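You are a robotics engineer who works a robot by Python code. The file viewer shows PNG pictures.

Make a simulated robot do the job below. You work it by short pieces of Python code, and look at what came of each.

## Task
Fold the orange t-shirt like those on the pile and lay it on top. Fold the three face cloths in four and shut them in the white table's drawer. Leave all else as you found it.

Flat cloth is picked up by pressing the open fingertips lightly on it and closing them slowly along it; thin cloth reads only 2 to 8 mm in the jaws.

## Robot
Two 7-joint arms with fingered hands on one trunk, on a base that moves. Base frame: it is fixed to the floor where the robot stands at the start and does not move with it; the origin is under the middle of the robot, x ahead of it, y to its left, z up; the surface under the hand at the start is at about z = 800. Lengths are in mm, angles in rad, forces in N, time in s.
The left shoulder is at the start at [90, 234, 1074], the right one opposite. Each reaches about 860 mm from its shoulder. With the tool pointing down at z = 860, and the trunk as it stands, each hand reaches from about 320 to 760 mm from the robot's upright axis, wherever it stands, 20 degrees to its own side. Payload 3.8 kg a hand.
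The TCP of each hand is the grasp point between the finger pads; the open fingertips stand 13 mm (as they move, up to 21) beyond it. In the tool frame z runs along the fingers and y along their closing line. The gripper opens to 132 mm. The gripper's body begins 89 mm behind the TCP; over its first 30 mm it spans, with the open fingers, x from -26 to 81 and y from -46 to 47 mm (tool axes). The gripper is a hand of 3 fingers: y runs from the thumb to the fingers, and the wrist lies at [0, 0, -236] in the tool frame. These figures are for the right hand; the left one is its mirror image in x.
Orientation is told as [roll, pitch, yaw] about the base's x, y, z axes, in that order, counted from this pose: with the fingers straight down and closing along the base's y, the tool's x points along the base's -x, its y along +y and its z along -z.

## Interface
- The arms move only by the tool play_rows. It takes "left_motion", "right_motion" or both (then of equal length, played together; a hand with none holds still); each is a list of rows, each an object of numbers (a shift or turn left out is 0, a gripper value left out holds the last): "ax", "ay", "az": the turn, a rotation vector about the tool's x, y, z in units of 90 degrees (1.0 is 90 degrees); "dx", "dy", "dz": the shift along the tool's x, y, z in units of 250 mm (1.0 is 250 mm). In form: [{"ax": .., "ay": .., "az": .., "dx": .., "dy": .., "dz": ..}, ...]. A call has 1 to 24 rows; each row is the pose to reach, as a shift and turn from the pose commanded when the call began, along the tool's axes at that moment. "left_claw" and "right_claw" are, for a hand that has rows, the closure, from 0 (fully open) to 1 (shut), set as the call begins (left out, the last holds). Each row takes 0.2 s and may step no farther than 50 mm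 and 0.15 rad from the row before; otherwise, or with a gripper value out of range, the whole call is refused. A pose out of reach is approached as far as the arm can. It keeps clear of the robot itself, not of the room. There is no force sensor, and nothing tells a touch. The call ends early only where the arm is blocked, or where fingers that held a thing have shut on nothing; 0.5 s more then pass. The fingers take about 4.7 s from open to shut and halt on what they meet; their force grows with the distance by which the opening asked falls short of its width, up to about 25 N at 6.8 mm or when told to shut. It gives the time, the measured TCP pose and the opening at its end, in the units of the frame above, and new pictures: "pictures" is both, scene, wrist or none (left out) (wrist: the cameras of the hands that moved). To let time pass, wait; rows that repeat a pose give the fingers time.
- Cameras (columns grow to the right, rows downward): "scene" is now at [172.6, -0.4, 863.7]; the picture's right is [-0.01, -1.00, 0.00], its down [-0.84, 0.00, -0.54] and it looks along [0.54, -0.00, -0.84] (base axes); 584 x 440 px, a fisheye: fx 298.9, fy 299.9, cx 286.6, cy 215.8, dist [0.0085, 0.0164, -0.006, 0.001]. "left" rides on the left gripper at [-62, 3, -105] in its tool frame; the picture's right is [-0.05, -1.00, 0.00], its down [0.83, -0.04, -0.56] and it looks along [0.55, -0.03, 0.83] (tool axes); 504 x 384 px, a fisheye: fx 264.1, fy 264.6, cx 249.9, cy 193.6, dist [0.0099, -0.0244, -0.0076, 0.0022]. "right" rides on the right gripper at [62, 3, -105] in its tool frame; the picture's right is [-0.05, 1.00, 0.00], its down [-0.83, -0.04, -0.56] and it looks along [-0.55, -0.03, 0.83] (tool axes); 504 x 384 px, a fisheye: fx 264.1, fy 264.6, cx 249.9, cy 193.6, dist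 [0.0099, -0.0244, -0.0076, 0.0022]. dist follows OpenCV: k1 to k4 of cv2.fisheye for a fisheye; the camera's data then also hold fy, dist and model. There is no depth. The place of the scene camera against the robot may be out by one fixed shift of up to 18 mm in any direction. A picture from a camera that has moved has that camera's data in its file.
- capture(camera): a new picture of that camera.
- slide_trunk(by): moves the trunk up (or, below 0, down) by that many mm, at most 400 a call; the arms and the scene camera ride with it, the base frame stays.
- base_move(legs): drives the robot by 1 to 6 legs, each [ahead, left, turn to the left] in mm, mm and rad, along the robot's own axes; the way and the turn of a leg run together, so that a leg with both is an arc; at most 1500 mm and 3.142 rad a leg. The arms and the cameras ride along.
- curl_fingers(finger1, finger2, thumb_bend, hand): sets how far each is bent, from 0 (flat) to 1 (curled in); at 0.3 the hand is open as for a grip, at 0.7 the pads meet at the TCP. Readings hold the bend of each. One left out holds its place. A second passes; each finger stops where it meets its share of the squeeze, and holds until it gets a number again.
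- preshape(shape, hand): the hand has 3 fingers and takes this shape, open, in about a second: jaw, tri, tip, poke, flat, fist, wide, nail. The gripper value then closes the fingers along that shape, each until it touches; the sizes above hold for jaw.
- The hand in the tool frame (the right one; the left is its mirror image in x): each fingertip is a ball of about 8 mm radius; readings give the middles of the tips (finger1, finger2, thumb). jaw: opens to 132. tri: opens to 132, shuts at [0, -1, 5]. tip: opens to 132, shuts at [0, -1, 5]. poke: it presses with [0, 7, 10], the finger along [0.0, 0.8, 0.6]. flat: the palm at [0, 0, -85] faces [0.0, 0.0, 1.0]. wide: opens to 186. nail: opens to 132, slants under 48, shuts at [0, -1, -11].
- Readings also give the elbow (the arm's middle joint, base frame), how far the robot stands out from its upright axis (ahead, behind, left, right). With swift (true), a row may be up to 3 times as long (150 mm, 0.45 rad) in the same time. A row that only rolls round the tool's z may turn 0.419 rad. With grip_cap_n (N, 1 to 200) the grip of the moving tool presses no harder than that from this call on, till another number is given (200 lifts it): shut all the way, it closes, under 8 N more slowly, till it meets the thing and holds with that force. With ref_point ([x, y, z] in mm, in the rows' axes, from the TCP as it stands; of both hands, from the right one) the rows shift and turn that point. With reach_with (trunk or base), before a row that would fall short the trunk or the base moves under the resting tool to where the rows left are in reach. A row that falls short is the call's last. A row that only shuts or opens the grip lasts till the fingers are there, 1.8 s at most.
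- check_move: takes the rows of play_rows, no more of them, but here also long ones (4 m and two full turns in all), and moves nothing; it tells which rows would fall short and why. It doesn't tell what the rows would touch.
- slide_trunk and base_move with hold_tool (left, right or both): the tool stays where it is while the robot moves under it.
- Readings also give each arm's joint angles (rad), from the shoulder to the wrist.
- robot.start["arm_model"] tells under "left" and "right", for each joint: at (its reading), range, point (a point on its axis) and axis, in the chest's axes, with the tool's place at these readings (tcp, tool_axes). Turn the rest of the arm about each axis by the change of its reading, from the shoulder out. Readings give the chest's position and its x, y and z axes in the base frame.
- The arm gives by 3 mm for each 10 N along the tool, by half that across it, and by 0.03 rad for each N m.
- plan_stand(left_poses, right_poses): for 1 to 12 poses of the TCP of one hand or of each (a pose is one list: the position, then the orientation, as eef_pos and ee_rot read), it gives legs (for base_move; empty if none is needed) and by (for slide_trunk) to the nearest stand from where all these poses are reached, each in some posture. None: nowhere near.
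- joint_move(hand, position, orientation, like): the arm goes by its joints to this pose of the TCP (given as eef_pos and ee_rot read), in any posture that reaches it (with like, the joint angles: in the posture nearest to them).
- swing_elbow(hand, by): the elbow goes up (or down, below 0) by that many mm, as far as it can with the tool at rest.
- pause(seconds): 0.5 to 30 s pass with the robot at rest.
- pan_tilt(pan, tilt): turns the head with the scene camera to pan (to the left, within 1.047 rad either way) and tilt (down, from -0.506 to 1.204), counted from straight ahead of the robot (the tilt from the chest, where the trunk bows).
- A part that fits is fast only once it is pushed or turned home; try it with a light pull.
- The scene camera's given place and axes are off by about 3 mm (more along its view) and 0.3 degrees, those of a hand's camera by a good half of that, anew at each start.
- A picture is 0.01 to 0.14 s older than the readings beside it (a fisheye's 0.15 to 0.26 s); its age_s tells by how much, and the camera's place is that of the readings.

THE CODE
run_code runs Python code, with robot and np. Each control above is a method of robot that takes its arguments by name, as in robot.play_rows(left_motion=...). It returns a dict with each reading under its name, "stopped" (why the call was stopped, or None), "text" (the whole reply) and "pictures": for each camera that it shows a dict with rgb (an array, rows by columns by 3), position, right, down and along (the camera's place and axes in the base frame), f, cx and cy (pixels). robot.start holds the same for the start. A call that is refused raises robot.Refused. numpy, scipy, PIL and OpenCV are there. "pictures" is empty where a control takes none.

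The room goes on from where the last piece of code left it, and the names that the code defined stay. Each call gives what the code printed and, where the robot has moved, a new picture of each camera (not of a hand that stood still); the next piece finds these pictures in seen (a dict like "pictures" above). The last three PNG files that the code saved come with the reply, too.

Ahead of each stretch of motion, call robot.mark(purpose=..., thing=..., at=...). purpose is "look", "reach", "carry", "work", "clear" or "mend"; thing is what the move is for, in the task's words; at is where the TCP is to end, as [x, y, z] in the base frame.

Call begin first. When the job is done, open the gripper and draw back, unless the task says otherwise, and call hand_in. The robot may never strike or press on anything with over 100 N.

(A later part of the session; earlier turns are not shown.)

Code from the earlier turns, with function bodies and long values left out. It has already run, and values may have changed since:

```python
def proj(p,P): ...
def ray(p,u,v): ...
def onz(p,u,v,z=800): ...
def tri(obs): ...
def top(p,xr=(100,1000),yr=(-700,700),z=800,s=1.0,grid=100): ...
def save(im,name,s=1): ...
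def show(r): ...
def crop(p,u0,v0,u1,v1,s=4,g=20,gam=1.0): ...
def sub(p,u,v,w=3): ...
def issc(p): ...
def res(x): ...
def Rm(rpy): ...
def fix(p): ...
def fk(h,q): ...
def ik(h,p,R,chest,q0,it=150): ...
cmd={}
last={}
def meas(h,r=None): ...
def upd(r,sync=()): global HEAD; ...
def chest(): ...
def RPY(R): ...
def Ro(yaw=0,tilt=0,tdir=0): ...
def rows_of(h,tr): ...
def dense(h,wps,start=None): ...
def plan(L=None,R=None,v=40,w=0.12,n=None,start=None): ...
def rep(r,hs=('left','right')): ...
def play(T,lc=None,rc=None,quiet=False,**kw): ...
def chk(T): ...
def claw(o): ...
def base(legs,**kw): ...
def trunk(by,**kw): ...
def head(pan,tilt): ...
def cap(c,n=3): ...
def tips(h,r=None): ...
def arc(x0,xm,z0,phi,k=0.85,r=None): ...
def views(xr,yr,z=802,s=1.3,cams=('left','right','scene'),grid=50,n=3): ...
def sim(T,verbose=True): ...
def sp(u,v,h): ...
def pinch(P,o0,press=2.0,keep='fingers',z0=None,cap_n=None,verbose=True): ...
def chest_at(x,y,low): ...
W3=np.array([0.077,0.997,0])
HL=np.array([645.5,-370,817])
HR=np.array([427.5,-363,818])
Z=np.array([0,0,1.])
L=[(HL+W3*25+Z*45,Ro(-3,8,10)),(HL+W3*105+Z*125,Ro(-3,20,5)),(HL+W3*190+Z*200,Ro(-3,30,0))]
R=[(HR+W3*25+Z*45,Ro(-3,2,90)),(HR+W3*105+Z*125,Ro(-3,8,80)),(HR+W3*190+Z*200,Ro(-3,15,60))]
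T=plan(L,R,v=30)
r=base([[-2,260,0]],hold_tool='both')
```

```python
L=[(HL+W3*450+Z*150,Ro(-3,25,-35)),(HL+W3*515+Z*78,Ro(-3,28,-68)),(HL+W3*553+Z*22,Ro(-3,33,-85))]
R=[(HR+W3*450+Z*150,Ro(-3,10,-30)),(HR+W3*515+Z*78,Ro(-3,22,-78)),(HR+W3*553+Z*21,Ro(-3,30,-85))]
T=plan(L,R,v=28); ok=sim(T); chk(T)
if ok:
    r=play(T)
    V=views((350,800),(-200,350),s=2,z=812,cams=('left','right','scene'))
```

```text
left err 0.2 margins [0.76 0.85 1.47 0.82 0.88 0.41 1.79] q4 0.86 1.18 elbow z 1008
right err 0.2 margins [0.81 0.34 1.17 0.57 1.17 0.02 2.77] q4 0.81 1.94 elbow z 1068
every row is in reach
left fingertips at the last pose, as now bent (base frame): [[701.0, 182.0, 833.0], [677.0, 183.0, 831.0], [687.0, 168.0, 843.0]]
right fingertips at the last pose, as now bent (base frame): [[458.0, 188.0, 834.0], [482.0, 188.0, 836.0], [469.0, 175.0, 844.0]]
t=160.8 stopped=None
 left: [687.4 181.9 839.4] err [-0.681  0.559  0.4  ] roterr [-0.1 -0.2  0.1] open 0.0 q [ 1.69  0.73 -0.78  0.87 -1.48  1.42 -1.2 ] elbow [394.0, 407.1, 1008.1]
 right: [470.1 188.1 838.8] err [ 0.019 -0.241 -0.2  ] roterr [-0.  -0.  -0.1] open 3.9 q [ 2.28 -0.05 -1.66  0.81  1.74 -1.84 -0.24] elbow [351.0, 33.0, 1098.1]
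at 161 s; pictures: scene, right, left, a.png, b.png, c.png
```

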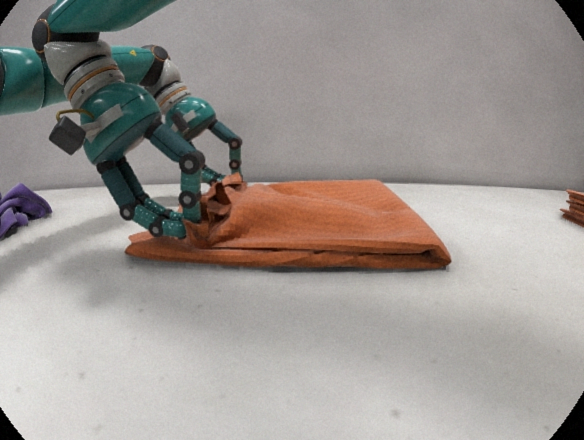

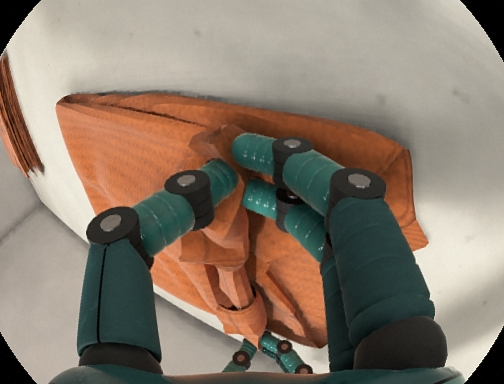

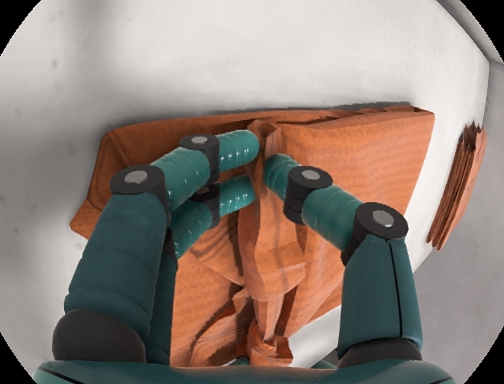

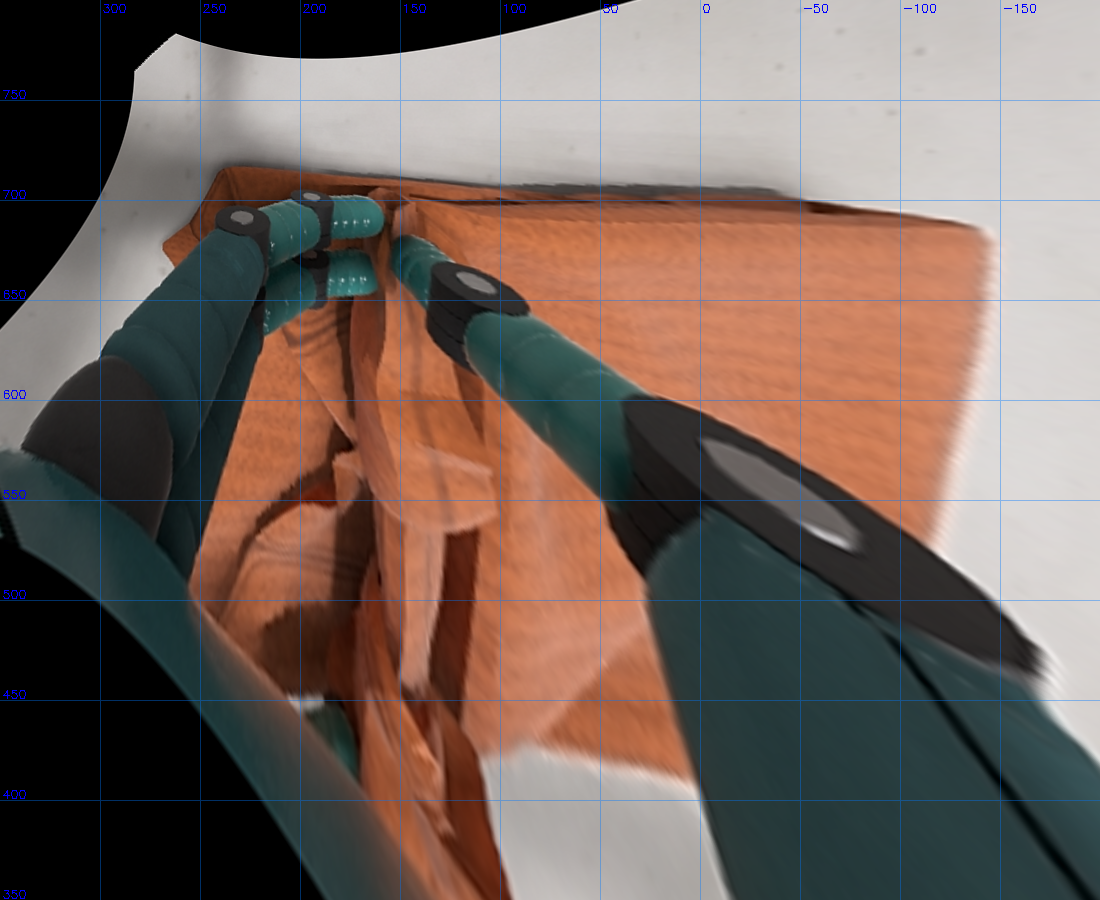

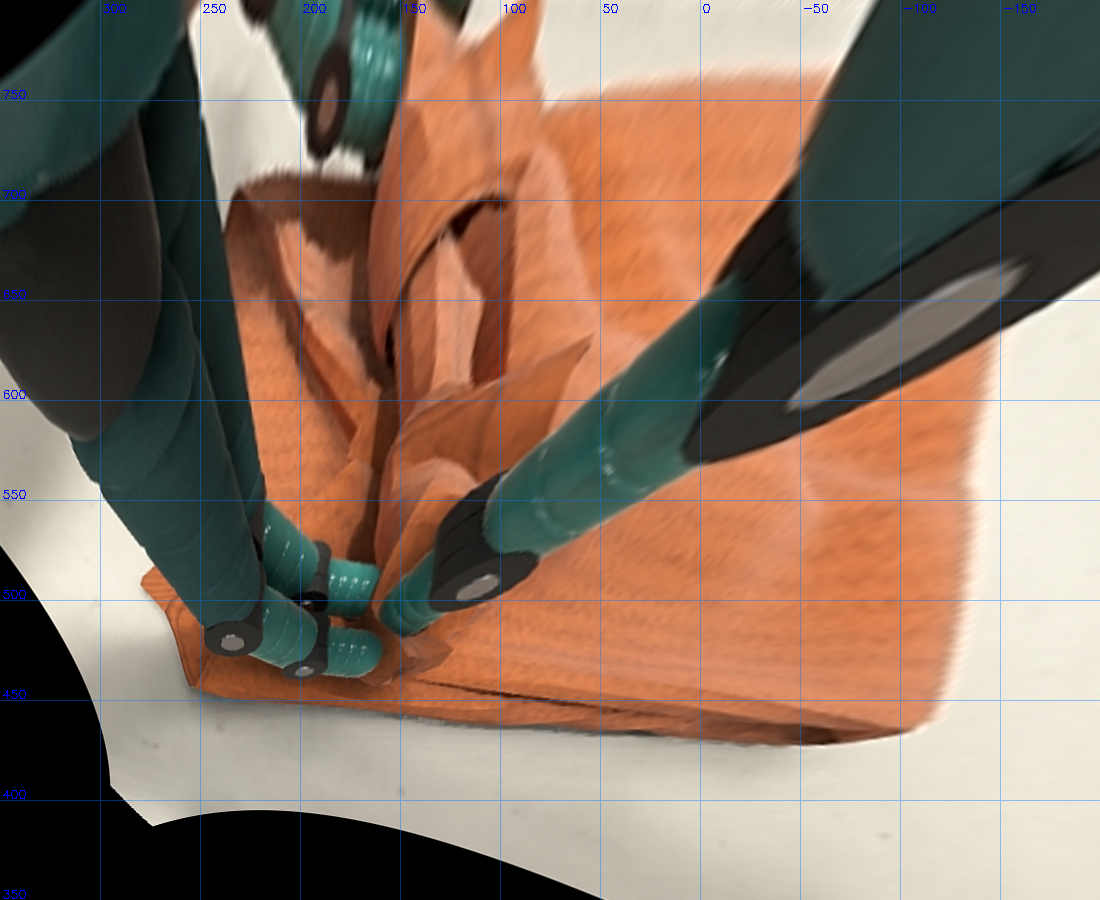

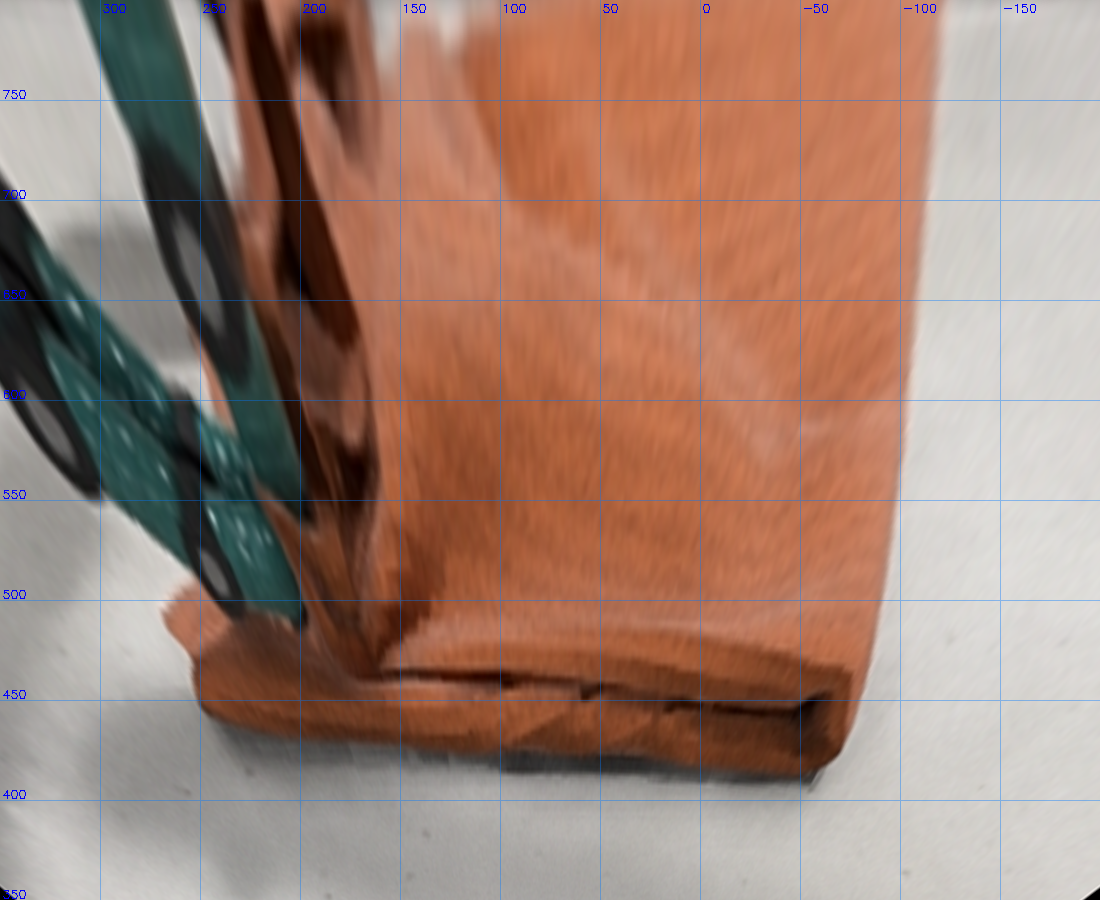

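```python
robot.mark(purpose='clear',thing='orange t-shirt',at=[660,200,930])
pl,Rl=cmd['left']; pr,Rr=cmd['right']
T1=plan([(pl+[0,6,3],Ro(-3,24,-83))],[(pr+[0,6,3],Ro(-3,22,-85))],n=6)
L=[(pl+[2,45,5],Ro(-3,12,-70)),(pl+[0,68,30],Ro(-3,8,-30)),([640,225,940],Ro(-3,8,0))]
R=[(pr+[3,45,5],Ro(-3,10,-85)),(pr+[4,68,30],Ro(-3,3,-85)),([440,200,940],Ro(-3,0))]
T2=plan(L,R,start={h:T1[h][-1] for h in T1},v=25)
T={h:T1[h]+T2[h] for h in T1}; ok=sim(T); print(len(T['left']),ok)
if ok:
    r=play(T,lc=claw(32),rc=claw(32))
    V=views((350,800),(-200,350),s=2,z=815,cams=('left','right'))
```

```text
left err 0.1 margins [1.02 1.11 1.56 0.82 1.11 0.25 1.8 ] q4 0.86 1.27 elbow z 1010
right err 0.2 margins [0.64 0.36 0.91 0.79 1.01 0.18 2.77] q4 0.83 1.42 elbow z 1100
16 True
t=164.6 stopped=None
 left: [639.9 225.5 940.1] err [-0.1  0.5  0.1] roterr [ 0.1 -0.   0.1] open 31.6 q [ 1.95  0.86 -1.    1.27 -1.72  1.76 -0.8 ] elbow [395.0, 420.1, 1092.0]
 right: [440.  200.  940.2] err [0.  0.  0.2] roterr [ 0.2 -0.  -0. ] open 31.6 q [ 2.34  0.42 -1.37  1.42  1.86 -1.57 -0.01] elbow [392.8, -96.0, 1168.1]
at 165 s; pictures: scene, right, left, a.png, b.png
```

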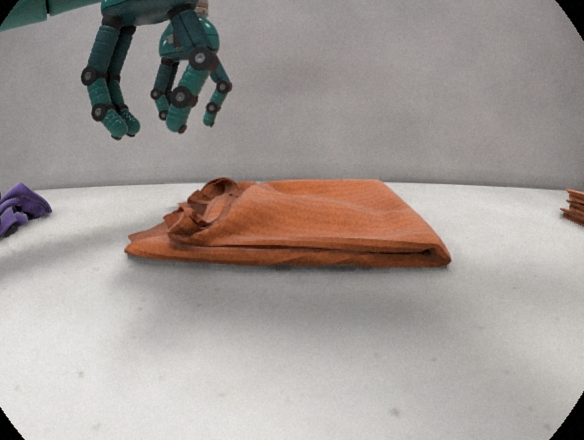

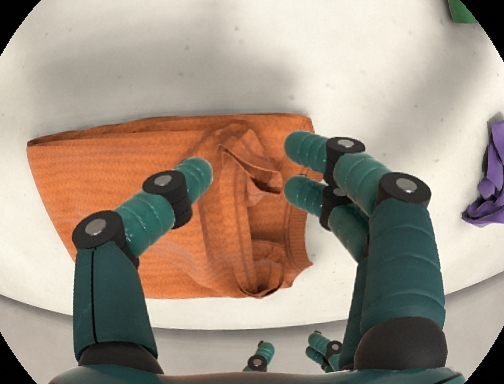

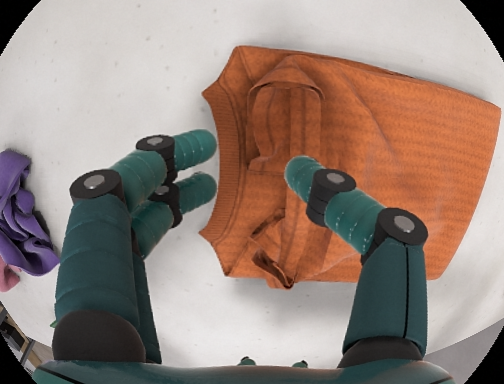

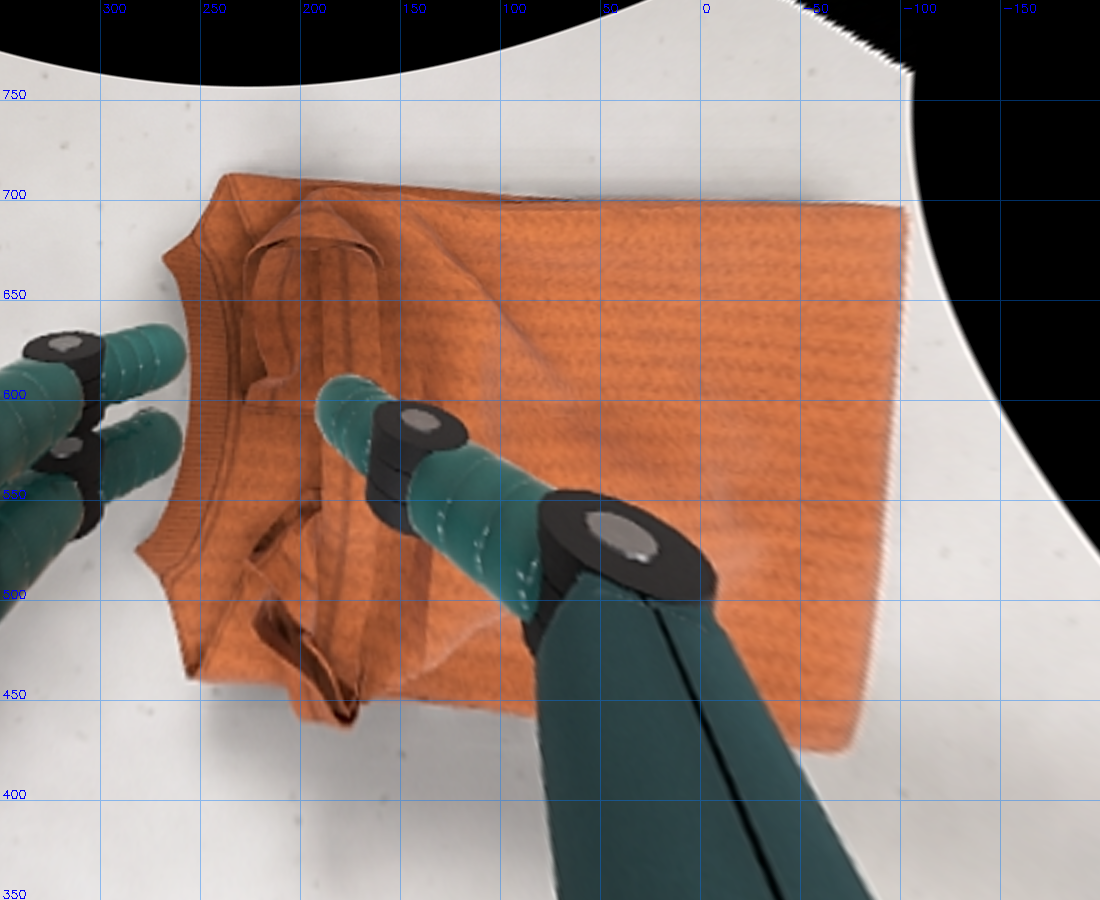

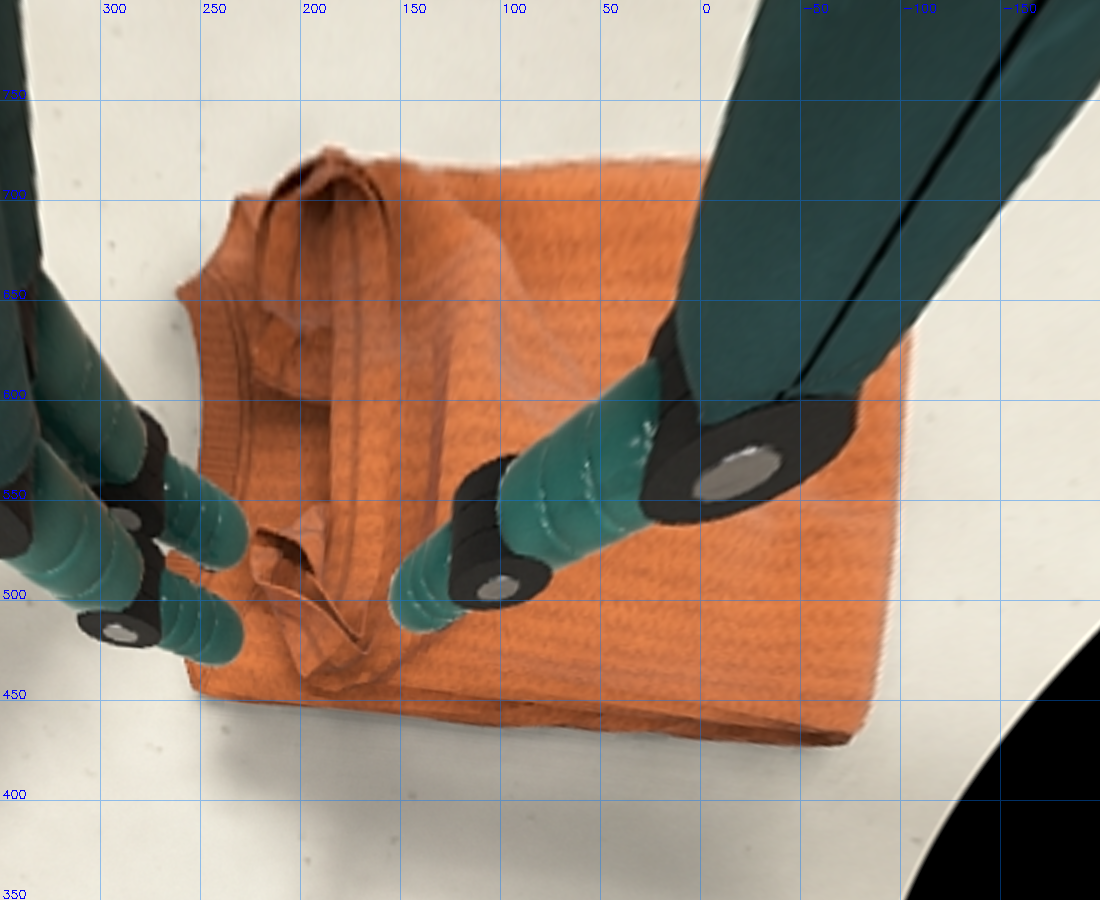

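```python
robot.mark(purpose='reach',thing='folded orange t-shirt, corners of the fold',at=[664,-80,820])
base([[-3,-370,0]])
RL=Ro(-4,14,86); RR=Ro(-4,14,86)
T=plan(L=[([662,-88,860],RL)],R=[([455,-72,860],RR)],v=30)
ok=sim(T); chk(T)
if ok:
    r=play(T,lc=claw(40),rc=claw(40))
    V={c:cap(c,4) for c in ('left','right','scene')}
    save(np.hstack([top(V['left'],xr=(560,760),yr=(-180,20),z=815,s=3,grid=20),top(V['right'],xr=(360,560),yr=(-180,20),z=815,s=3,grid=20)]),'a.png'); print(tips('left'),tips('right'))
```

```text
stopped:None | time:168.2 | left_eef_pos:[636.2, -138.7, 940.1] | left_ee_rot:[0.009, -0.14, -0.047] | left_opening:31.6 | right_eef_pos:[436.0, -164.4, 940.2] | right_ee_rot:[0.002, 0.002, -0.049] | right_opening:31.6 | robot x, y, heading:[-6.0, -285.2, 0.001] | chest position:[39.1, -287.5, 1065.1] | trunk travel left (down, up):[-366.0, 116.0]
left err 0.2 margins [1.02 1.11 1.39 0.91 1.01 0.23 1.98] q4 0.94 1.25 elbow z 1069
right err 0.1 margins [0.64 0.65 1.17 1.1  1.01 0.46 2.97] q4 1.26 1.41 elbow z 1105
every row is in reach
left fingertips at the last pose, as now bent (base frame): [[676.0, -65.0, 861.0], [652.0, -63.0, 861.0], [660.0, -111.0, 850.0]]
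right fingertips at the last pose, as now bent (base frame): [[445.0, -45.0, 860.0], [469.0, -48.0, 861.0], [453.0, -96.0, 849.0]]
t=170.0 stopped=None
 left: [662.4 -87.6 859.7] err [ 0.4  0.4 -0.3] roterr [-0.2 -0.1 -0.1] open 39.2 q [ 1.94  0.71 -1.18  0.94 -1.85  1.77 -1.02] elbow [403.1, 11.8, 1070.1]
 right: [455.5 -71.6 859.7] err [ 0.5  0.4 -0.3] roterr [ 0.  -0.2 -0.2] open 39.5 q [ 2.19  0.25 -1.4   1.26  1.7  -1.26 -0.02] elbow [391.8, -421.9, 1105.1]
[[ 676.396  -59.895  861.817]
 [ 652.419  -58.754  860.704]
 [ 660.542 -114.04   848.552]] [[445.716 -42.14  861.254]
 [469.632 -44.157 861.592]
 [452.76  -98.709 848.661]]
at 170 s; pictures: scene, right, left, a.png
```

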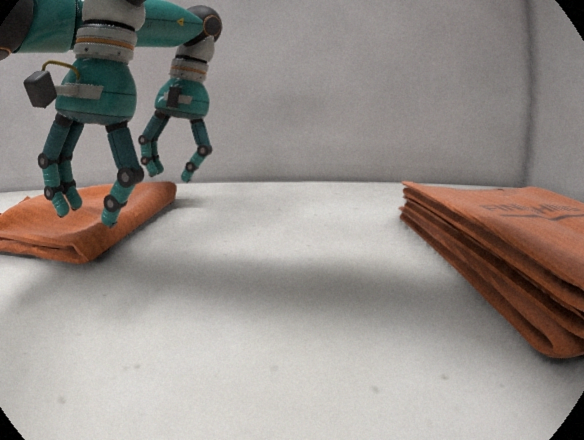

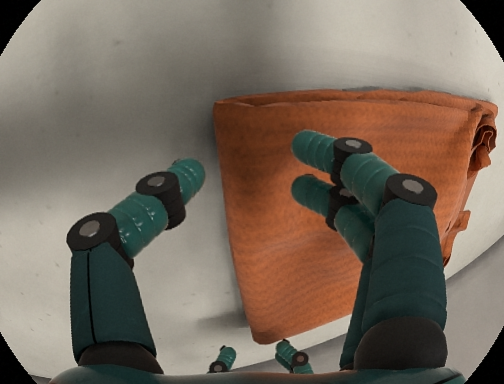

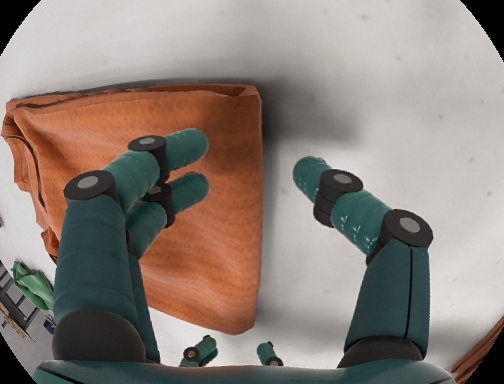

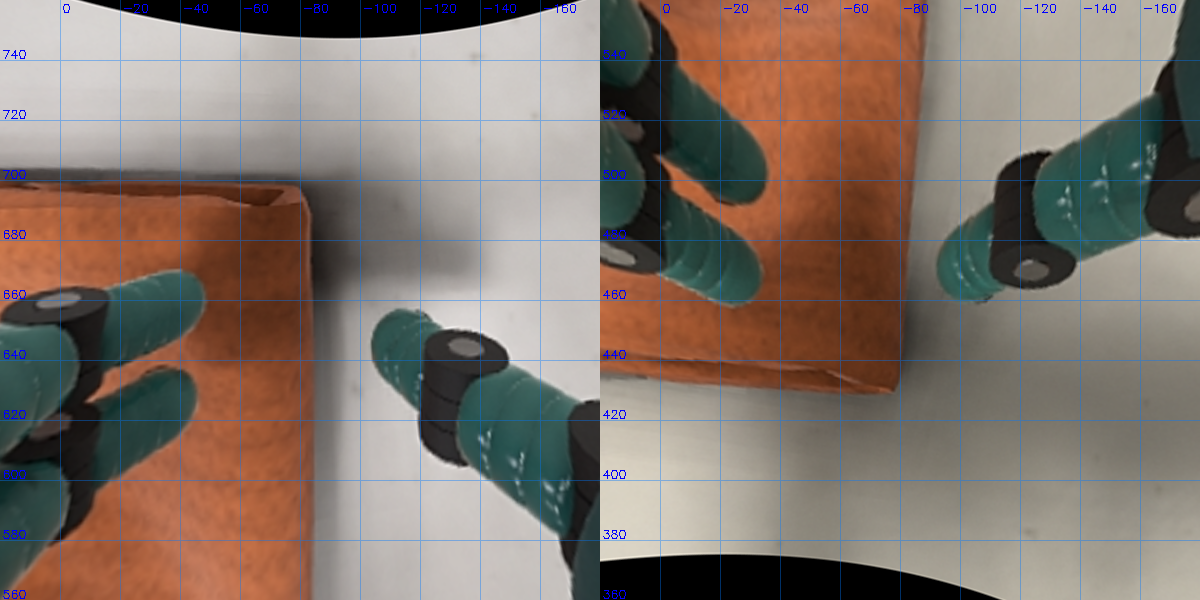

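```python
robot.mark(purpose='carry',thing='folded orange t-shirt onto the pile',at=[280,-470,890])
T=plan(L=[([666,-75,821],RL)],R=[([459,-70,821],RR)],v=14)
r=play(T); print(tips('left'),tips('right'))
T={}
for h in ('left','right'):
    p,R_=cmd[h]; F=p+R_@np.array([0,39.5/2+8.5,5]); tr=[]
    for i,tl in enumerate((15,17,19,18,15,12,9,8,8),1):
        o=max(8,39.5-5.6*i); Rn=Ro(-4,tl,86)
        tr.append((F+[0,0,max(0,i-4)*1.0]-Rn@np.array([0,o/2+8.5,5]),Rn))
    T[h]=tr
print(sim(T))
r=play(T,lc=1,rc=1); print(r['left_fingertips'],r['right_fingertips'])
```

```text
t=171.3 stopped=None
 left: [665.4 -75.1 821.8] err [-0.6 -0.1  0.8] roterr [-0.2 -0.1 -0.1] open 39.2 q [ 1.88  0.71 -1.19  0.92 -1.87  1.7  -1.04] elbow [401.1, 17.0, 1051.1]
 right: [459.2 -70.2 823.3] err [ 0.2 -0.2  2.3] roterr [ 0.  -0.3 -0.3] open 39.8 q [ 2.13  0.22 -1.43  1.23  1.65 -1.22 -0.04] elbow [392.0, -418.0, 1081.9]
[[ 679.396  -47.395  823.917]
 [ 655.419  -46.254  822.804]
 [ 663.542 -101.54   810.652]] [[449.474 -40.721 824.842]
 [473.385 -42.785 825.204]
 [456.416 -97.304 812.26 ]]
left err 0.2 margins [1.07 1.09 1.33 0.87 0.95 0.28 1.9 ] q4 0.91 0.93 elbow z 1052
right err 0.2 margins [0.78 0.48 1.14 0.97 1.15 0.67 2.88] q4 1.01 1.28 elbow z 1074
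True
t=174.1 stopped=None
 left: [666.8 -59.3 831.2] err [-0.284  0.192  0.006] roterr [ 0.   0.1 -0.1] open 1.4 q [ 1.86  0.78 -1.14  0.93 -1.8   1.68 -1.1 ] elbow [396.1, 38.8, 1054.9]
 right: [460.6 -53.6 831.1] err [ 0.516  0.892 -0.094] roterr [ 0.3 -0.1  0.2] open 0.0 q [ 2.18  0.08 -1.42  1.01  1.69 -1.34 -0.12] elbow [373.9, -374.0, 1086.9]
[[-12.7, 6.6, 6.2], [11.7, 7.0, 6.6], [-0.2, -13.7, 4.3]] [[12.3, 2.5, 6.2], [-12.1, 4.2, 5.9], [-0.1, -12.9, 5.1]]
at 174 s; pictures: scene, right, left
```

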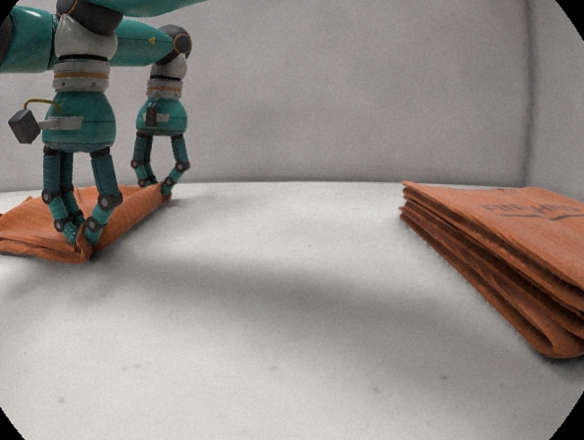

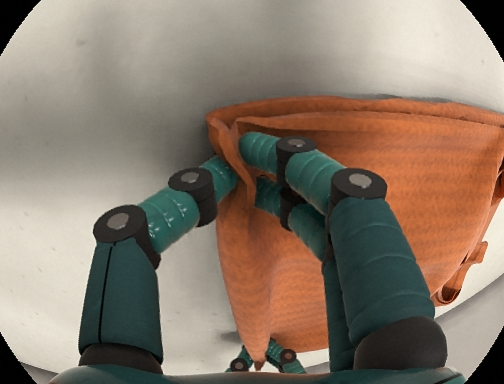

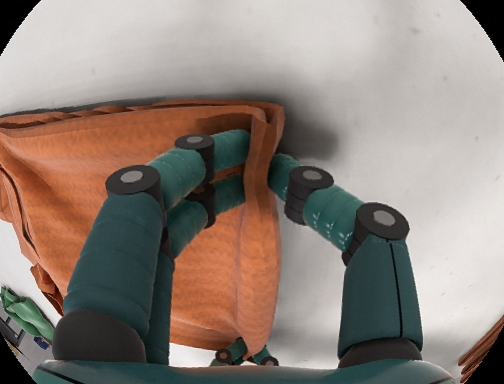

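```python
def pair(C,psi,tilt=0,lout=0,half=103.5):
    a=np.radians(psi); d=np.array([np.cos(a),np.sin(a),0]); C=np.array(C,float)
    Rb=Ro(psi-2.5,tilt,psi-90)
    Rl=Ro(0,lout,psi)@Ro(0).T@Rb
    return (C+half*d,Rl),(C-half*d,Rb)
P=[pair([563,-70,900],-1.5,-5,4),pair([558,-120,1030],-1.5,0,14),pair([540,-190,1172],-1.5,0,24)]
T=plan([p[0] for p in P],[p[1] for p in P],v=30); ok=sim(T); chk(T)
if ok: r=play(T)
```

```text
left err 0.3 margins [0.57 1.14 1.43 0.91 1.07 0.13 1.91] q4 0.95 1.14 elbow z 1058
right err 0.3 margins [0.27 0.49 1.16 0.87 0.81 0.02 2.76] q4 0.91 1.01 elbow z 1091
every row is in reach
left fingertips at the last pose, as now bent (base frame): [[658.0, -187.0, 1172.0], [636.0, -185.0, 1162.0], [644.0, -207.0, 1168.0]]
right fingertips at the last pose, as now bent (base frame): [[425.0, -183.0, 1166.0], [449.0, -183.0, 1166.0], [436.0, -200.0, 1167.0]]
t=178.0 stopped=None
 left: [ 643.2 -192.1 1172.5] err [-0.265  0.609  0.5  ] roterr [ 0.1 -0.1 -0.3] open 1.4 q [ 2.42  0.75 -1.04  1.01 -1.73  1.85 -0.87] elbow [372.1, -11.0, 1223.3]
 right: [ 436.6 -186.9 1171.9] err [ 0.065  0.391 -0.1  ] roterr [-0.1  0.  -0. ] open 0.0 q [ 2.69  0.38 -1.21  0.9   2.03 -2.   -0.24] elbow [329.9, -430.1, 1272.2]
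at 178 s; pictures: scene, right, left
```

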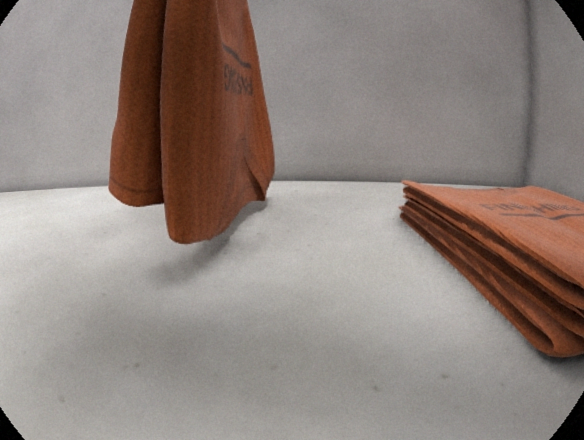

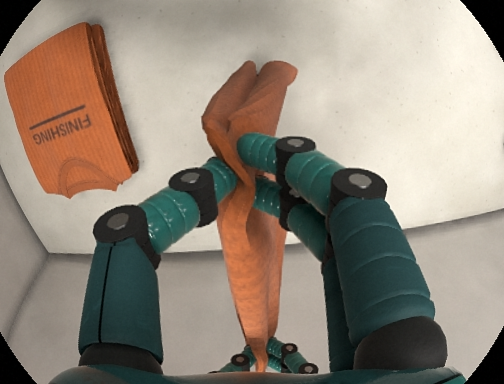

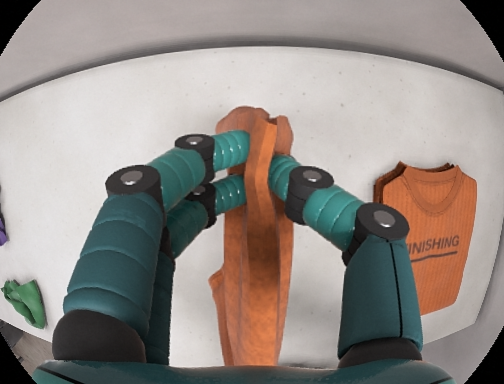

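```python
P=[pair([545,-230,1172],25,10,18),pair([548,-268,1172],58,22,8),pair([550,-285,1172],90,32,0)]
T=plan([p[0] for p in P],[p[1] for p in P],v=30,w=0.11); ok=sim(T); chk(T); print(len(T['left']))
if ok: r=play(T)
```

```text
left err 0.3 margins [0.54 1.14 1.52 0.88 1.13 0.06 1.91] q4 0.94 1.64 elbow z 1206
right err 0.2 margins [0.2  0.81 1.12 0.87 0.73 0.02 1.05] q4 0.92 1.64 elbow z 1266
every row is in reach
left fingertips at the last pose, as now bent (base frame): [[548.0, -169.0, 1164.0], [548.0, -193.0, 1164.0], [564.0, -182.0, 1176.0]]
right fingertips at the last pose, as now bent (base frame): [[550.0, -400.0, 1166.0], [550.0, -376.0, 1166.0], [562.0, -389.0, 1175.0]]
19
t=184.3 stopped=None
 left: [ 550.7 -182.  1172.2] err [ 0.7 -0.5  0.2] roterr [ 0.2  0.1 -0. ] open 1.4 q [ 2.5   1.04 -1.17  1.64 -1.56  1.78  1.1 ] elbow [333.0, 71.9, 1244.0]
 right: [ 550.6 -387.8 1171.7] err [ 0.6  0.7 -0.3] roterr [ 0.2 -0.1 -0.1] open 0.0 q [ 2.57  1.05 -1.27  1.64  1.63 -1.71 -1.94] elbow [324.0, -644.9, 1258.0]
at 185 s; pictures: scene, right, left
```

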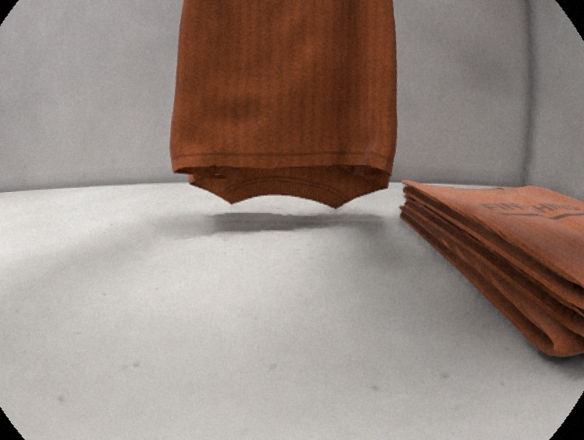

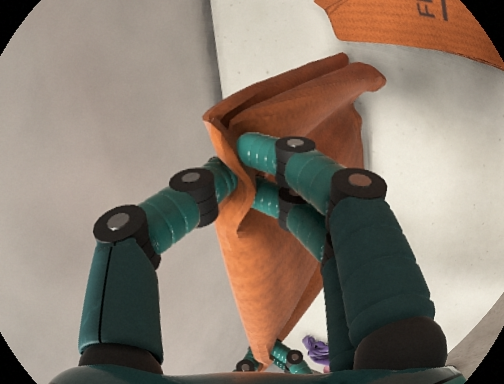

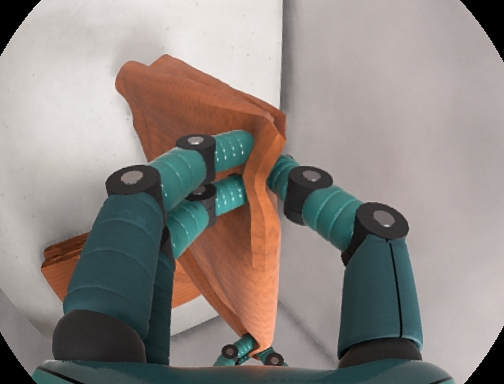

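```python
S=cap('scene'); 
def onx(p,u,v,x): d=ray(p,u,v); return p['position']+d*(x-p['position'][0])/d[0]
print([onx(S,*uv,570).round() for uv in ((232,204.5),(336,209),(189,182),(389,187))],[onx(S,*uv,520).round() for uv in ((171,170),(393,172))])
r=trunk(115); head(-0.45,0.45)
r=base([[-44,-55,0]]); rep(r)
P=[pair([600,-470,1262],90,48),pair([648,-577,1228],90,62)]
T=plan([p[0] for p in P],[p[1] for p in P],v=28); ok=sim(T); chk(T)
if ok: r=play(T); print(r['stands out'])
```

```text
[array([ 570., -207.,  825.]), array([ 570., -345.,  818.]), array([ 570., -150.,  856.]), array([ 570., -416.,  849.])] [array([ 520., -145.,  880.]), array([ 520., -402.,  877.])]
stopped:None | time:187.8 | left_eef_pos:[553.9, -181.6, 1283.1] | left_ee_rot:[-0.55, -0.026, 1.532] | left_opening:1.4 | right_eef_pos:[553.3, -388.3, 1283.2] | right_ee_rot:[-0.559, -0.021, 1.532] | right_opening:0.0 | robot x, y, heading:[-5.9, -285.0, 0.001] | chest position:[-19.9, -286.9, 1183.1] | trunk travel left (down, up):[-481.0, 1.0]
stopped:None | time:191.5 | left_eef_pos:[507.5, -236.4, 1286.7] | left_ee_rot:[-0.555, -0.024, 1.532] | left_opening:1.4 | right_eef_pos:[507.7, -442.9, 1286.1] | right_ee_rot:[-0.559, -0.021, 1.532] | right_opening:0.0 | robot x, y, heading:[-42.9, -342.8, -0.001] | chest position:[-64.9, -341.7, 1183.4] | trunk travel left (down, up):[-481.0, 0.0]
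t=191.5 stopped=None
 left: [ 507.5 -236.4 1286.7] err [0. 0. 0.] roterr [0. 0. 0.] open 1.4 q [ 2.03  0.86 -1.08  1.41 -1.68  1.73  0.94] elbow [247.0, -6.9, 1352.1]
 right: [ 507.7 -442.9 1286.1] err [0. 0. 0.] roterr [0. 0. 0.] open 0.0 q [ 1.95  0.8  -0.91  1.41  1.35 -1.83 -2.12] elbow [261.0, -666.9, 1329.0]
left err 0.3 margins [0.91 0.51 1.23 0.64 0.61 0.29 1.88] q4 0.68 1.4 elbow z 1292
right err 0.2 margins [1.03 1.21 1.65 1.01 1.52 0.19 0.59] q4 1.41 1.51 elbow z 1236
every row is in reach
left fingertips at the last pose, as now bent (base frame): [[650.0, -461.0, 1221.0], [650.0, -485.0, 1219.0], [658.0, -474.0, 1237.0]]
right fingertips at the last pose, as now bent (base frame): [[650.0, -693.0, 1223.0], [650.0, -669.0, 1223.0], [656.0, -681.0, 1237.0]]
t=195.1 stopped=None
 left: [ 647.9 -473.7 1227.7] err [-0.1 -0.2 -0.3] roterr [0.1 0.2 0.3] open 1.7 q [ 2.06  0.1  -1.33  0.65 -2.25  1.16  1.11] elbow [258.0, -242.1, 1290.9]
 right: [ 647.  -680.9 1228.3] err [-1.  -0.4  0.3] roterr [-0.  -0.1 -0. ] open 0.0 q [ 1.48  1.25 -0.91  1.5   1.03 -1.   -2.39] elbow [190.3, -818.0, 1243.1]
[720.0, 280.0, 320.0, 540.0]
at 195 s; pictures: scene, right, left
```

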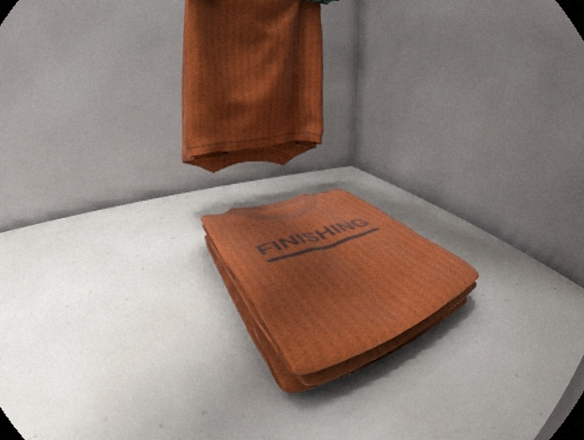

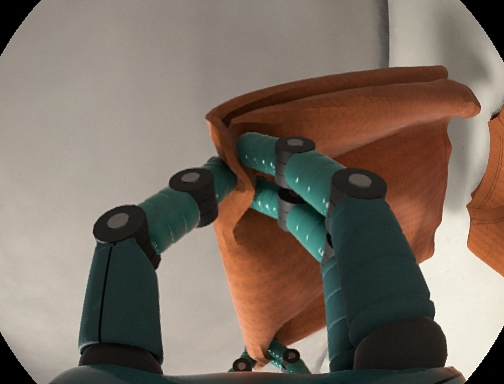

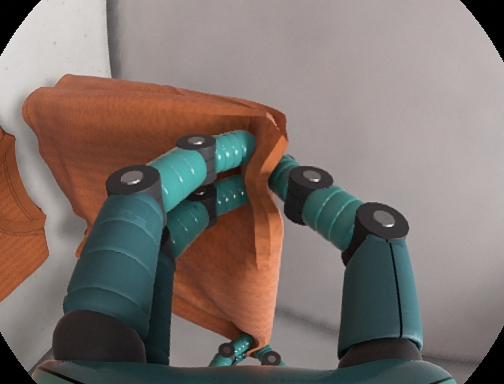

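```python
V={c:cap(c,5) for c in ('left','right','scene')}; S=V['scene']; PILE_S2=S
for x in (660,680,700): print(x,[onx(S,*uv,x).round() for uv in ((214,171.5),(282,166),(183,161),(316,147))])
save(np.hstack([crop(V['left'],0,60,160,320,4),crop(V['right'],370,50,504,310,4)]),'a.png')
save(top(S,xr=(200,700),yr=(-780,-380),z=858,s=1.8,grid=50),'b.png'); save(crop(S,170,120,360,240,6,gam=0.7),'c.png')
```

```text
660 [array([ 660., -483.,  905.]), array([ 660., -618.,  896.]), array([ 660., -430.,  932.]), array([ 660., -694.,  927.])]
680 [array([ 680., -487.,  898.]), array([ 680., -627.,  889.]), array([ 680., -432.,  927.]), array([ 680., -706.,  922.])]
700 [array([ 700., -491.,  892.]), array([ 700., -636.,  883.]), array([ 700., -434.,  922.]), array([ 700., -719.,  916.])]
at 196 s; pictures: a.png, b.png, c.png
```

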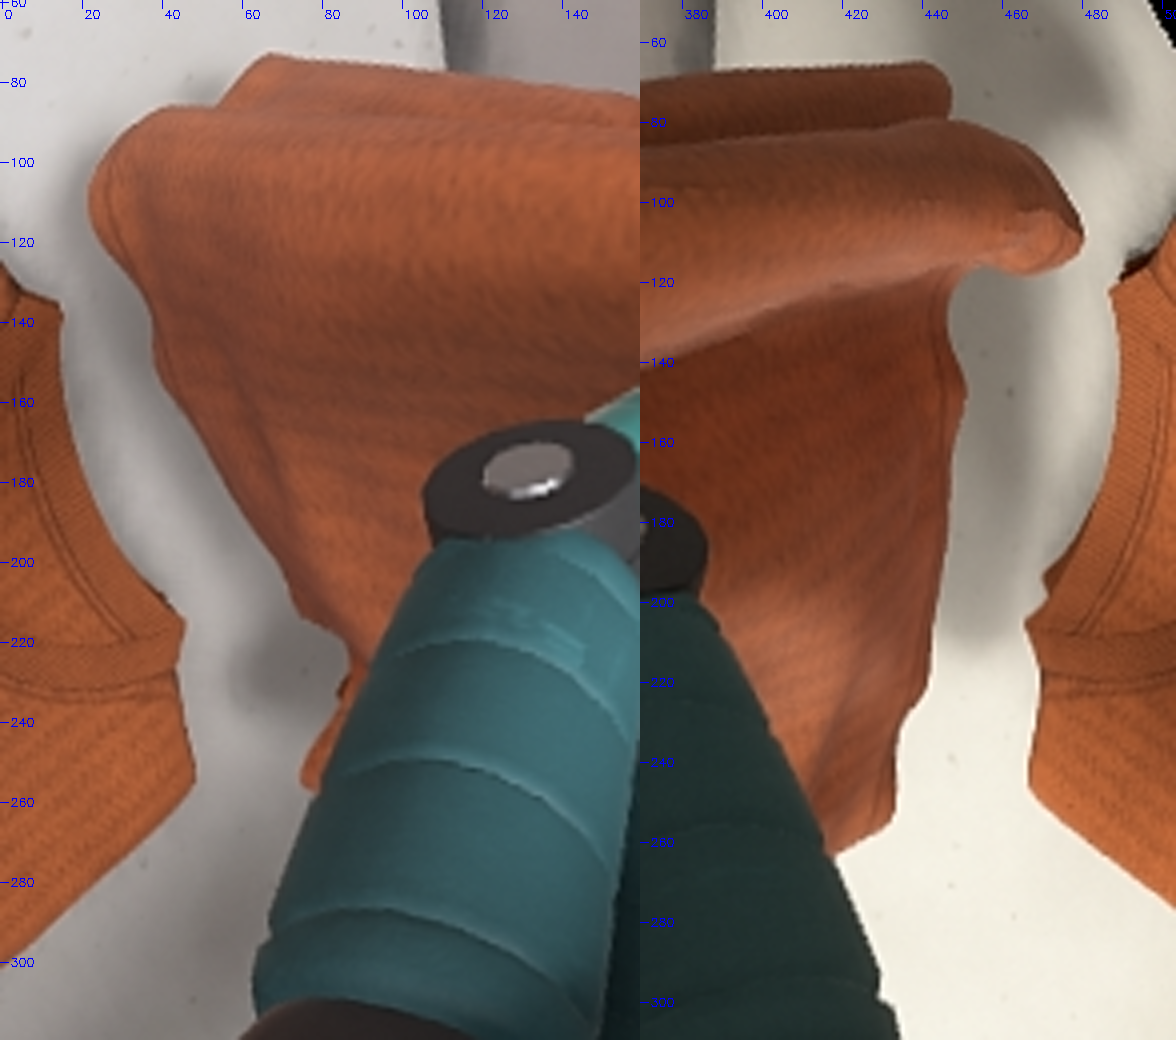

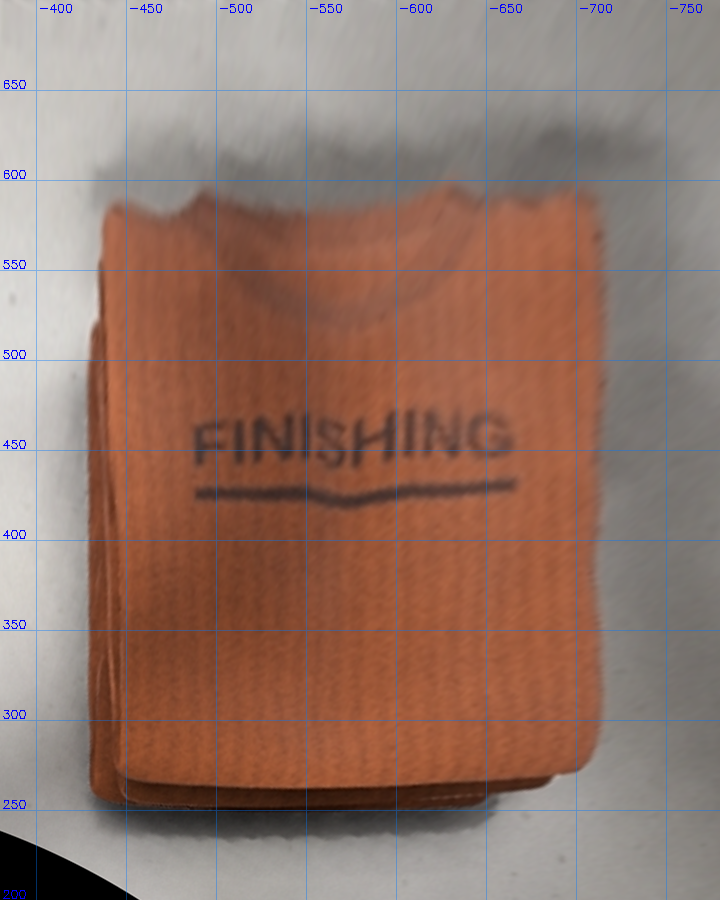

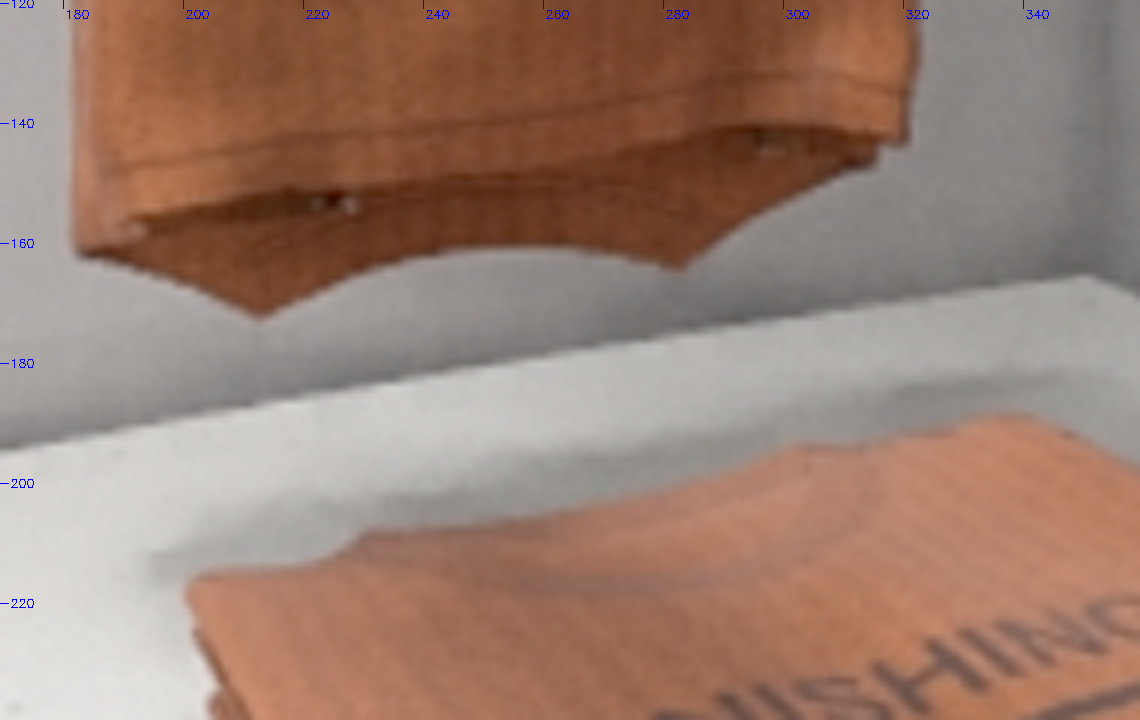

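```python
robot.mark(purpose='carry',thing='folded orange t-shirt onto the pile',at=[283,-474,892])
P=[pair([600,-577,1185],90.5,54),pair([560,-577,1155],90.5,50),pair([510,-577,1118],90.5,48),pair([455,-577,1062],90.5,47)]
T=plan([p[0] for p in P],[p[1] for p in P],v=22); ok=sim(T); chk(T)
for h,tr in T.items(): print(h,ik(h,*tr[-1],chest(),last[h+'_joint angles']))
if ok: r=play(T); print(r['stands out'])
```

```text
left err 0.3 margins [0.91 0.52 1.2  0.67 0.62 0.41 1.3 ] q4 0.7 1.58 elbow z 1250
right err 0.2 margins [1.49 0.89 1.63 0.28 1.7  0.89 0.61] q4 1.51 2.23 elbow z 1243
every row is in reach
left fingertips at the last pose, as now bent (base frame): [[454.0, -461.0, 1054.0], [454.0, -485.0, 1053.0], [467.0, -474.0, 1069.0]]
right fingertips at the last pose, as now bent (base frame): [[457.0, -692.0, 1057.0], [457.0, -668.0, 1057.0], [466.0, -681.0, 1068.0]]
left (array([ 1.872,  0.259, -1.366,  1.584, -2.229,  1.598,  1.696]), np.float64(0.022150160682908853), array([ 289.73 , -177.233, 1249.735]))
right (array([ 1.104,  1.675, -0.922,  2.229,  1.01 , -0.986, -1.996]), np.float64(0.08491843979532399), array([  66.111, -886.196, 1248.934]))
t=199.4 stopped=None
 left: [ 454.4 -473.7 1061.3] err [ 0.303 -0.196 -0.7  ] roterr [ 0.1 -0.2  0.1] open 1.7 q [ 1.87  0.26 -1.37  1.58 -2.23  1.6   1.7 ] elbow [289.1, -178.1, 1250.0]
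 right: [ 455.4 -680.4 1062. ] err [-0.503  0.096  0.   ] roterr [ 0.1 -0.2 -0.1] open 0.0 q [ 1.1   1.68 -0.92  2.23  1.   -0.98 -1.99] elbow [65.0, -886.0, 1249.0]
[520.0, 280.0, 310.0, 620.0]
at 200 s; pictures: scene, right, left
```

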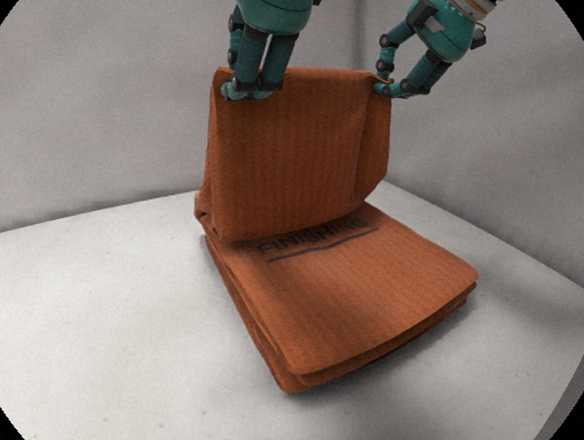

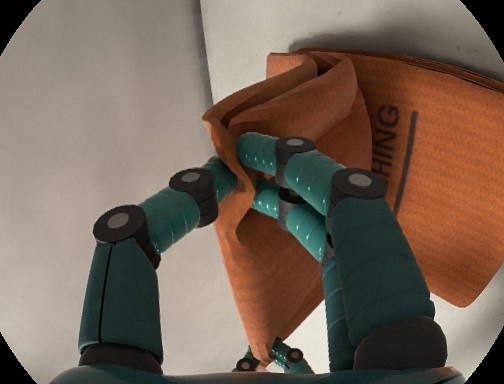

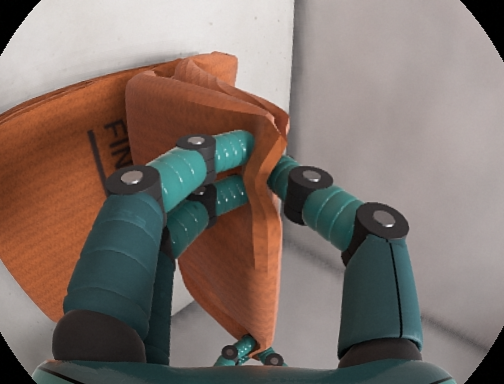

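```python
V={c:cap(c,5) for c in ('left','right','scene')}
save(np.hstack([crop(V['left'],100,30,300,170,4),crop(V['right'],240,30,400,170,4)]),'a.png')
save(np.hstack([top(V['left'],xr=(350,700),yr=(-760,-380),z=865,s=1.8,grid=50),top(V['right'],xr=(350,700),yr=(-760,-380),z=865,s=1.8,grid=50)]),'b.png')
for bx,by in ((-225,-342),(-240,-325),(-260,-320)):
    ch=chest_at(bx,by,0)
    for nm,P_ in (('mid',pair([455,-577,1062],90.5,47)),('end',pair([283,-577,892],90.5,45))):
        for h,(p,R_) in zip(('left','right'),P_):
            q,e,el=ik(h,p,R_,ch,last[h+'_joint angles']); print(bx,by,nm,h,q.round(2),round(e,1),el.round())
```

```text
-225 -342 mid left [ 1.87  0.01 -1.35  0.6  -2.16  1.14  1.1 ] 0.3 [  86. -248. 1222.]
-225 -342 mid right [ 1.3   1.19 -0.98  1.47  1.08 -0.99 -2.42] 0.1 [  17. -814. 1194.]
-225 -342 end left [ 1.63  0.12 -1.59  1.42 -2.44  1.41  1.8 ] 0.0 [ 105. -191. 1153.]
-225 -342 end right [ 0.84  1.44 -1.08  2.08  0.53 -0.85 -1.8 ] 0.2 [ -85. -878. 1162.]
-240 -325 mid left [ 1.92 -0.19 -1.36  0.19 -2.05  1.01  0.9 ] 8.2 [  38. -285. 1213.]
-240 -325 mid right [ 1.32  1.17 -0.98  1.37  1.12 -0.95 -2.51] 0.2 [   7. -793. 1193.]
-240 -325 end left [ 1.64  0.06 -1.58  1.29 -2.43  1.36  1.75] 0.1 [  84. -192. 1150.]
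-240 -325 end right [ 0.85  1.44 -1.07  2.01  0.58 -0.79 -1.86] 0.1 [ -99. -861. 1164.]
-260 -320 mid left [ 1.92 -0.08 -1.61  0.38 -1.87  0.98  1.02] 27.8 [  12. -288. 1203.]
-260 -320 mid right [ 1.35  1.11 -0.99  1.25  1.15 -0.94 -2.59] 0.0 [   0. -774. 1192.]
-260 -320 end left [ 1.64  0.04 -1.57  1.19 -2.42  1.31  1.69] 0.1 [  61. -194. 1148.]
-260 -320 end right [ 0.88  1.41 -1.08  1.93  0.63 -0.76 -1.93] 0.1 [-109. -851. 1159.]
at 200 s; pictures: a.png, b.png
```

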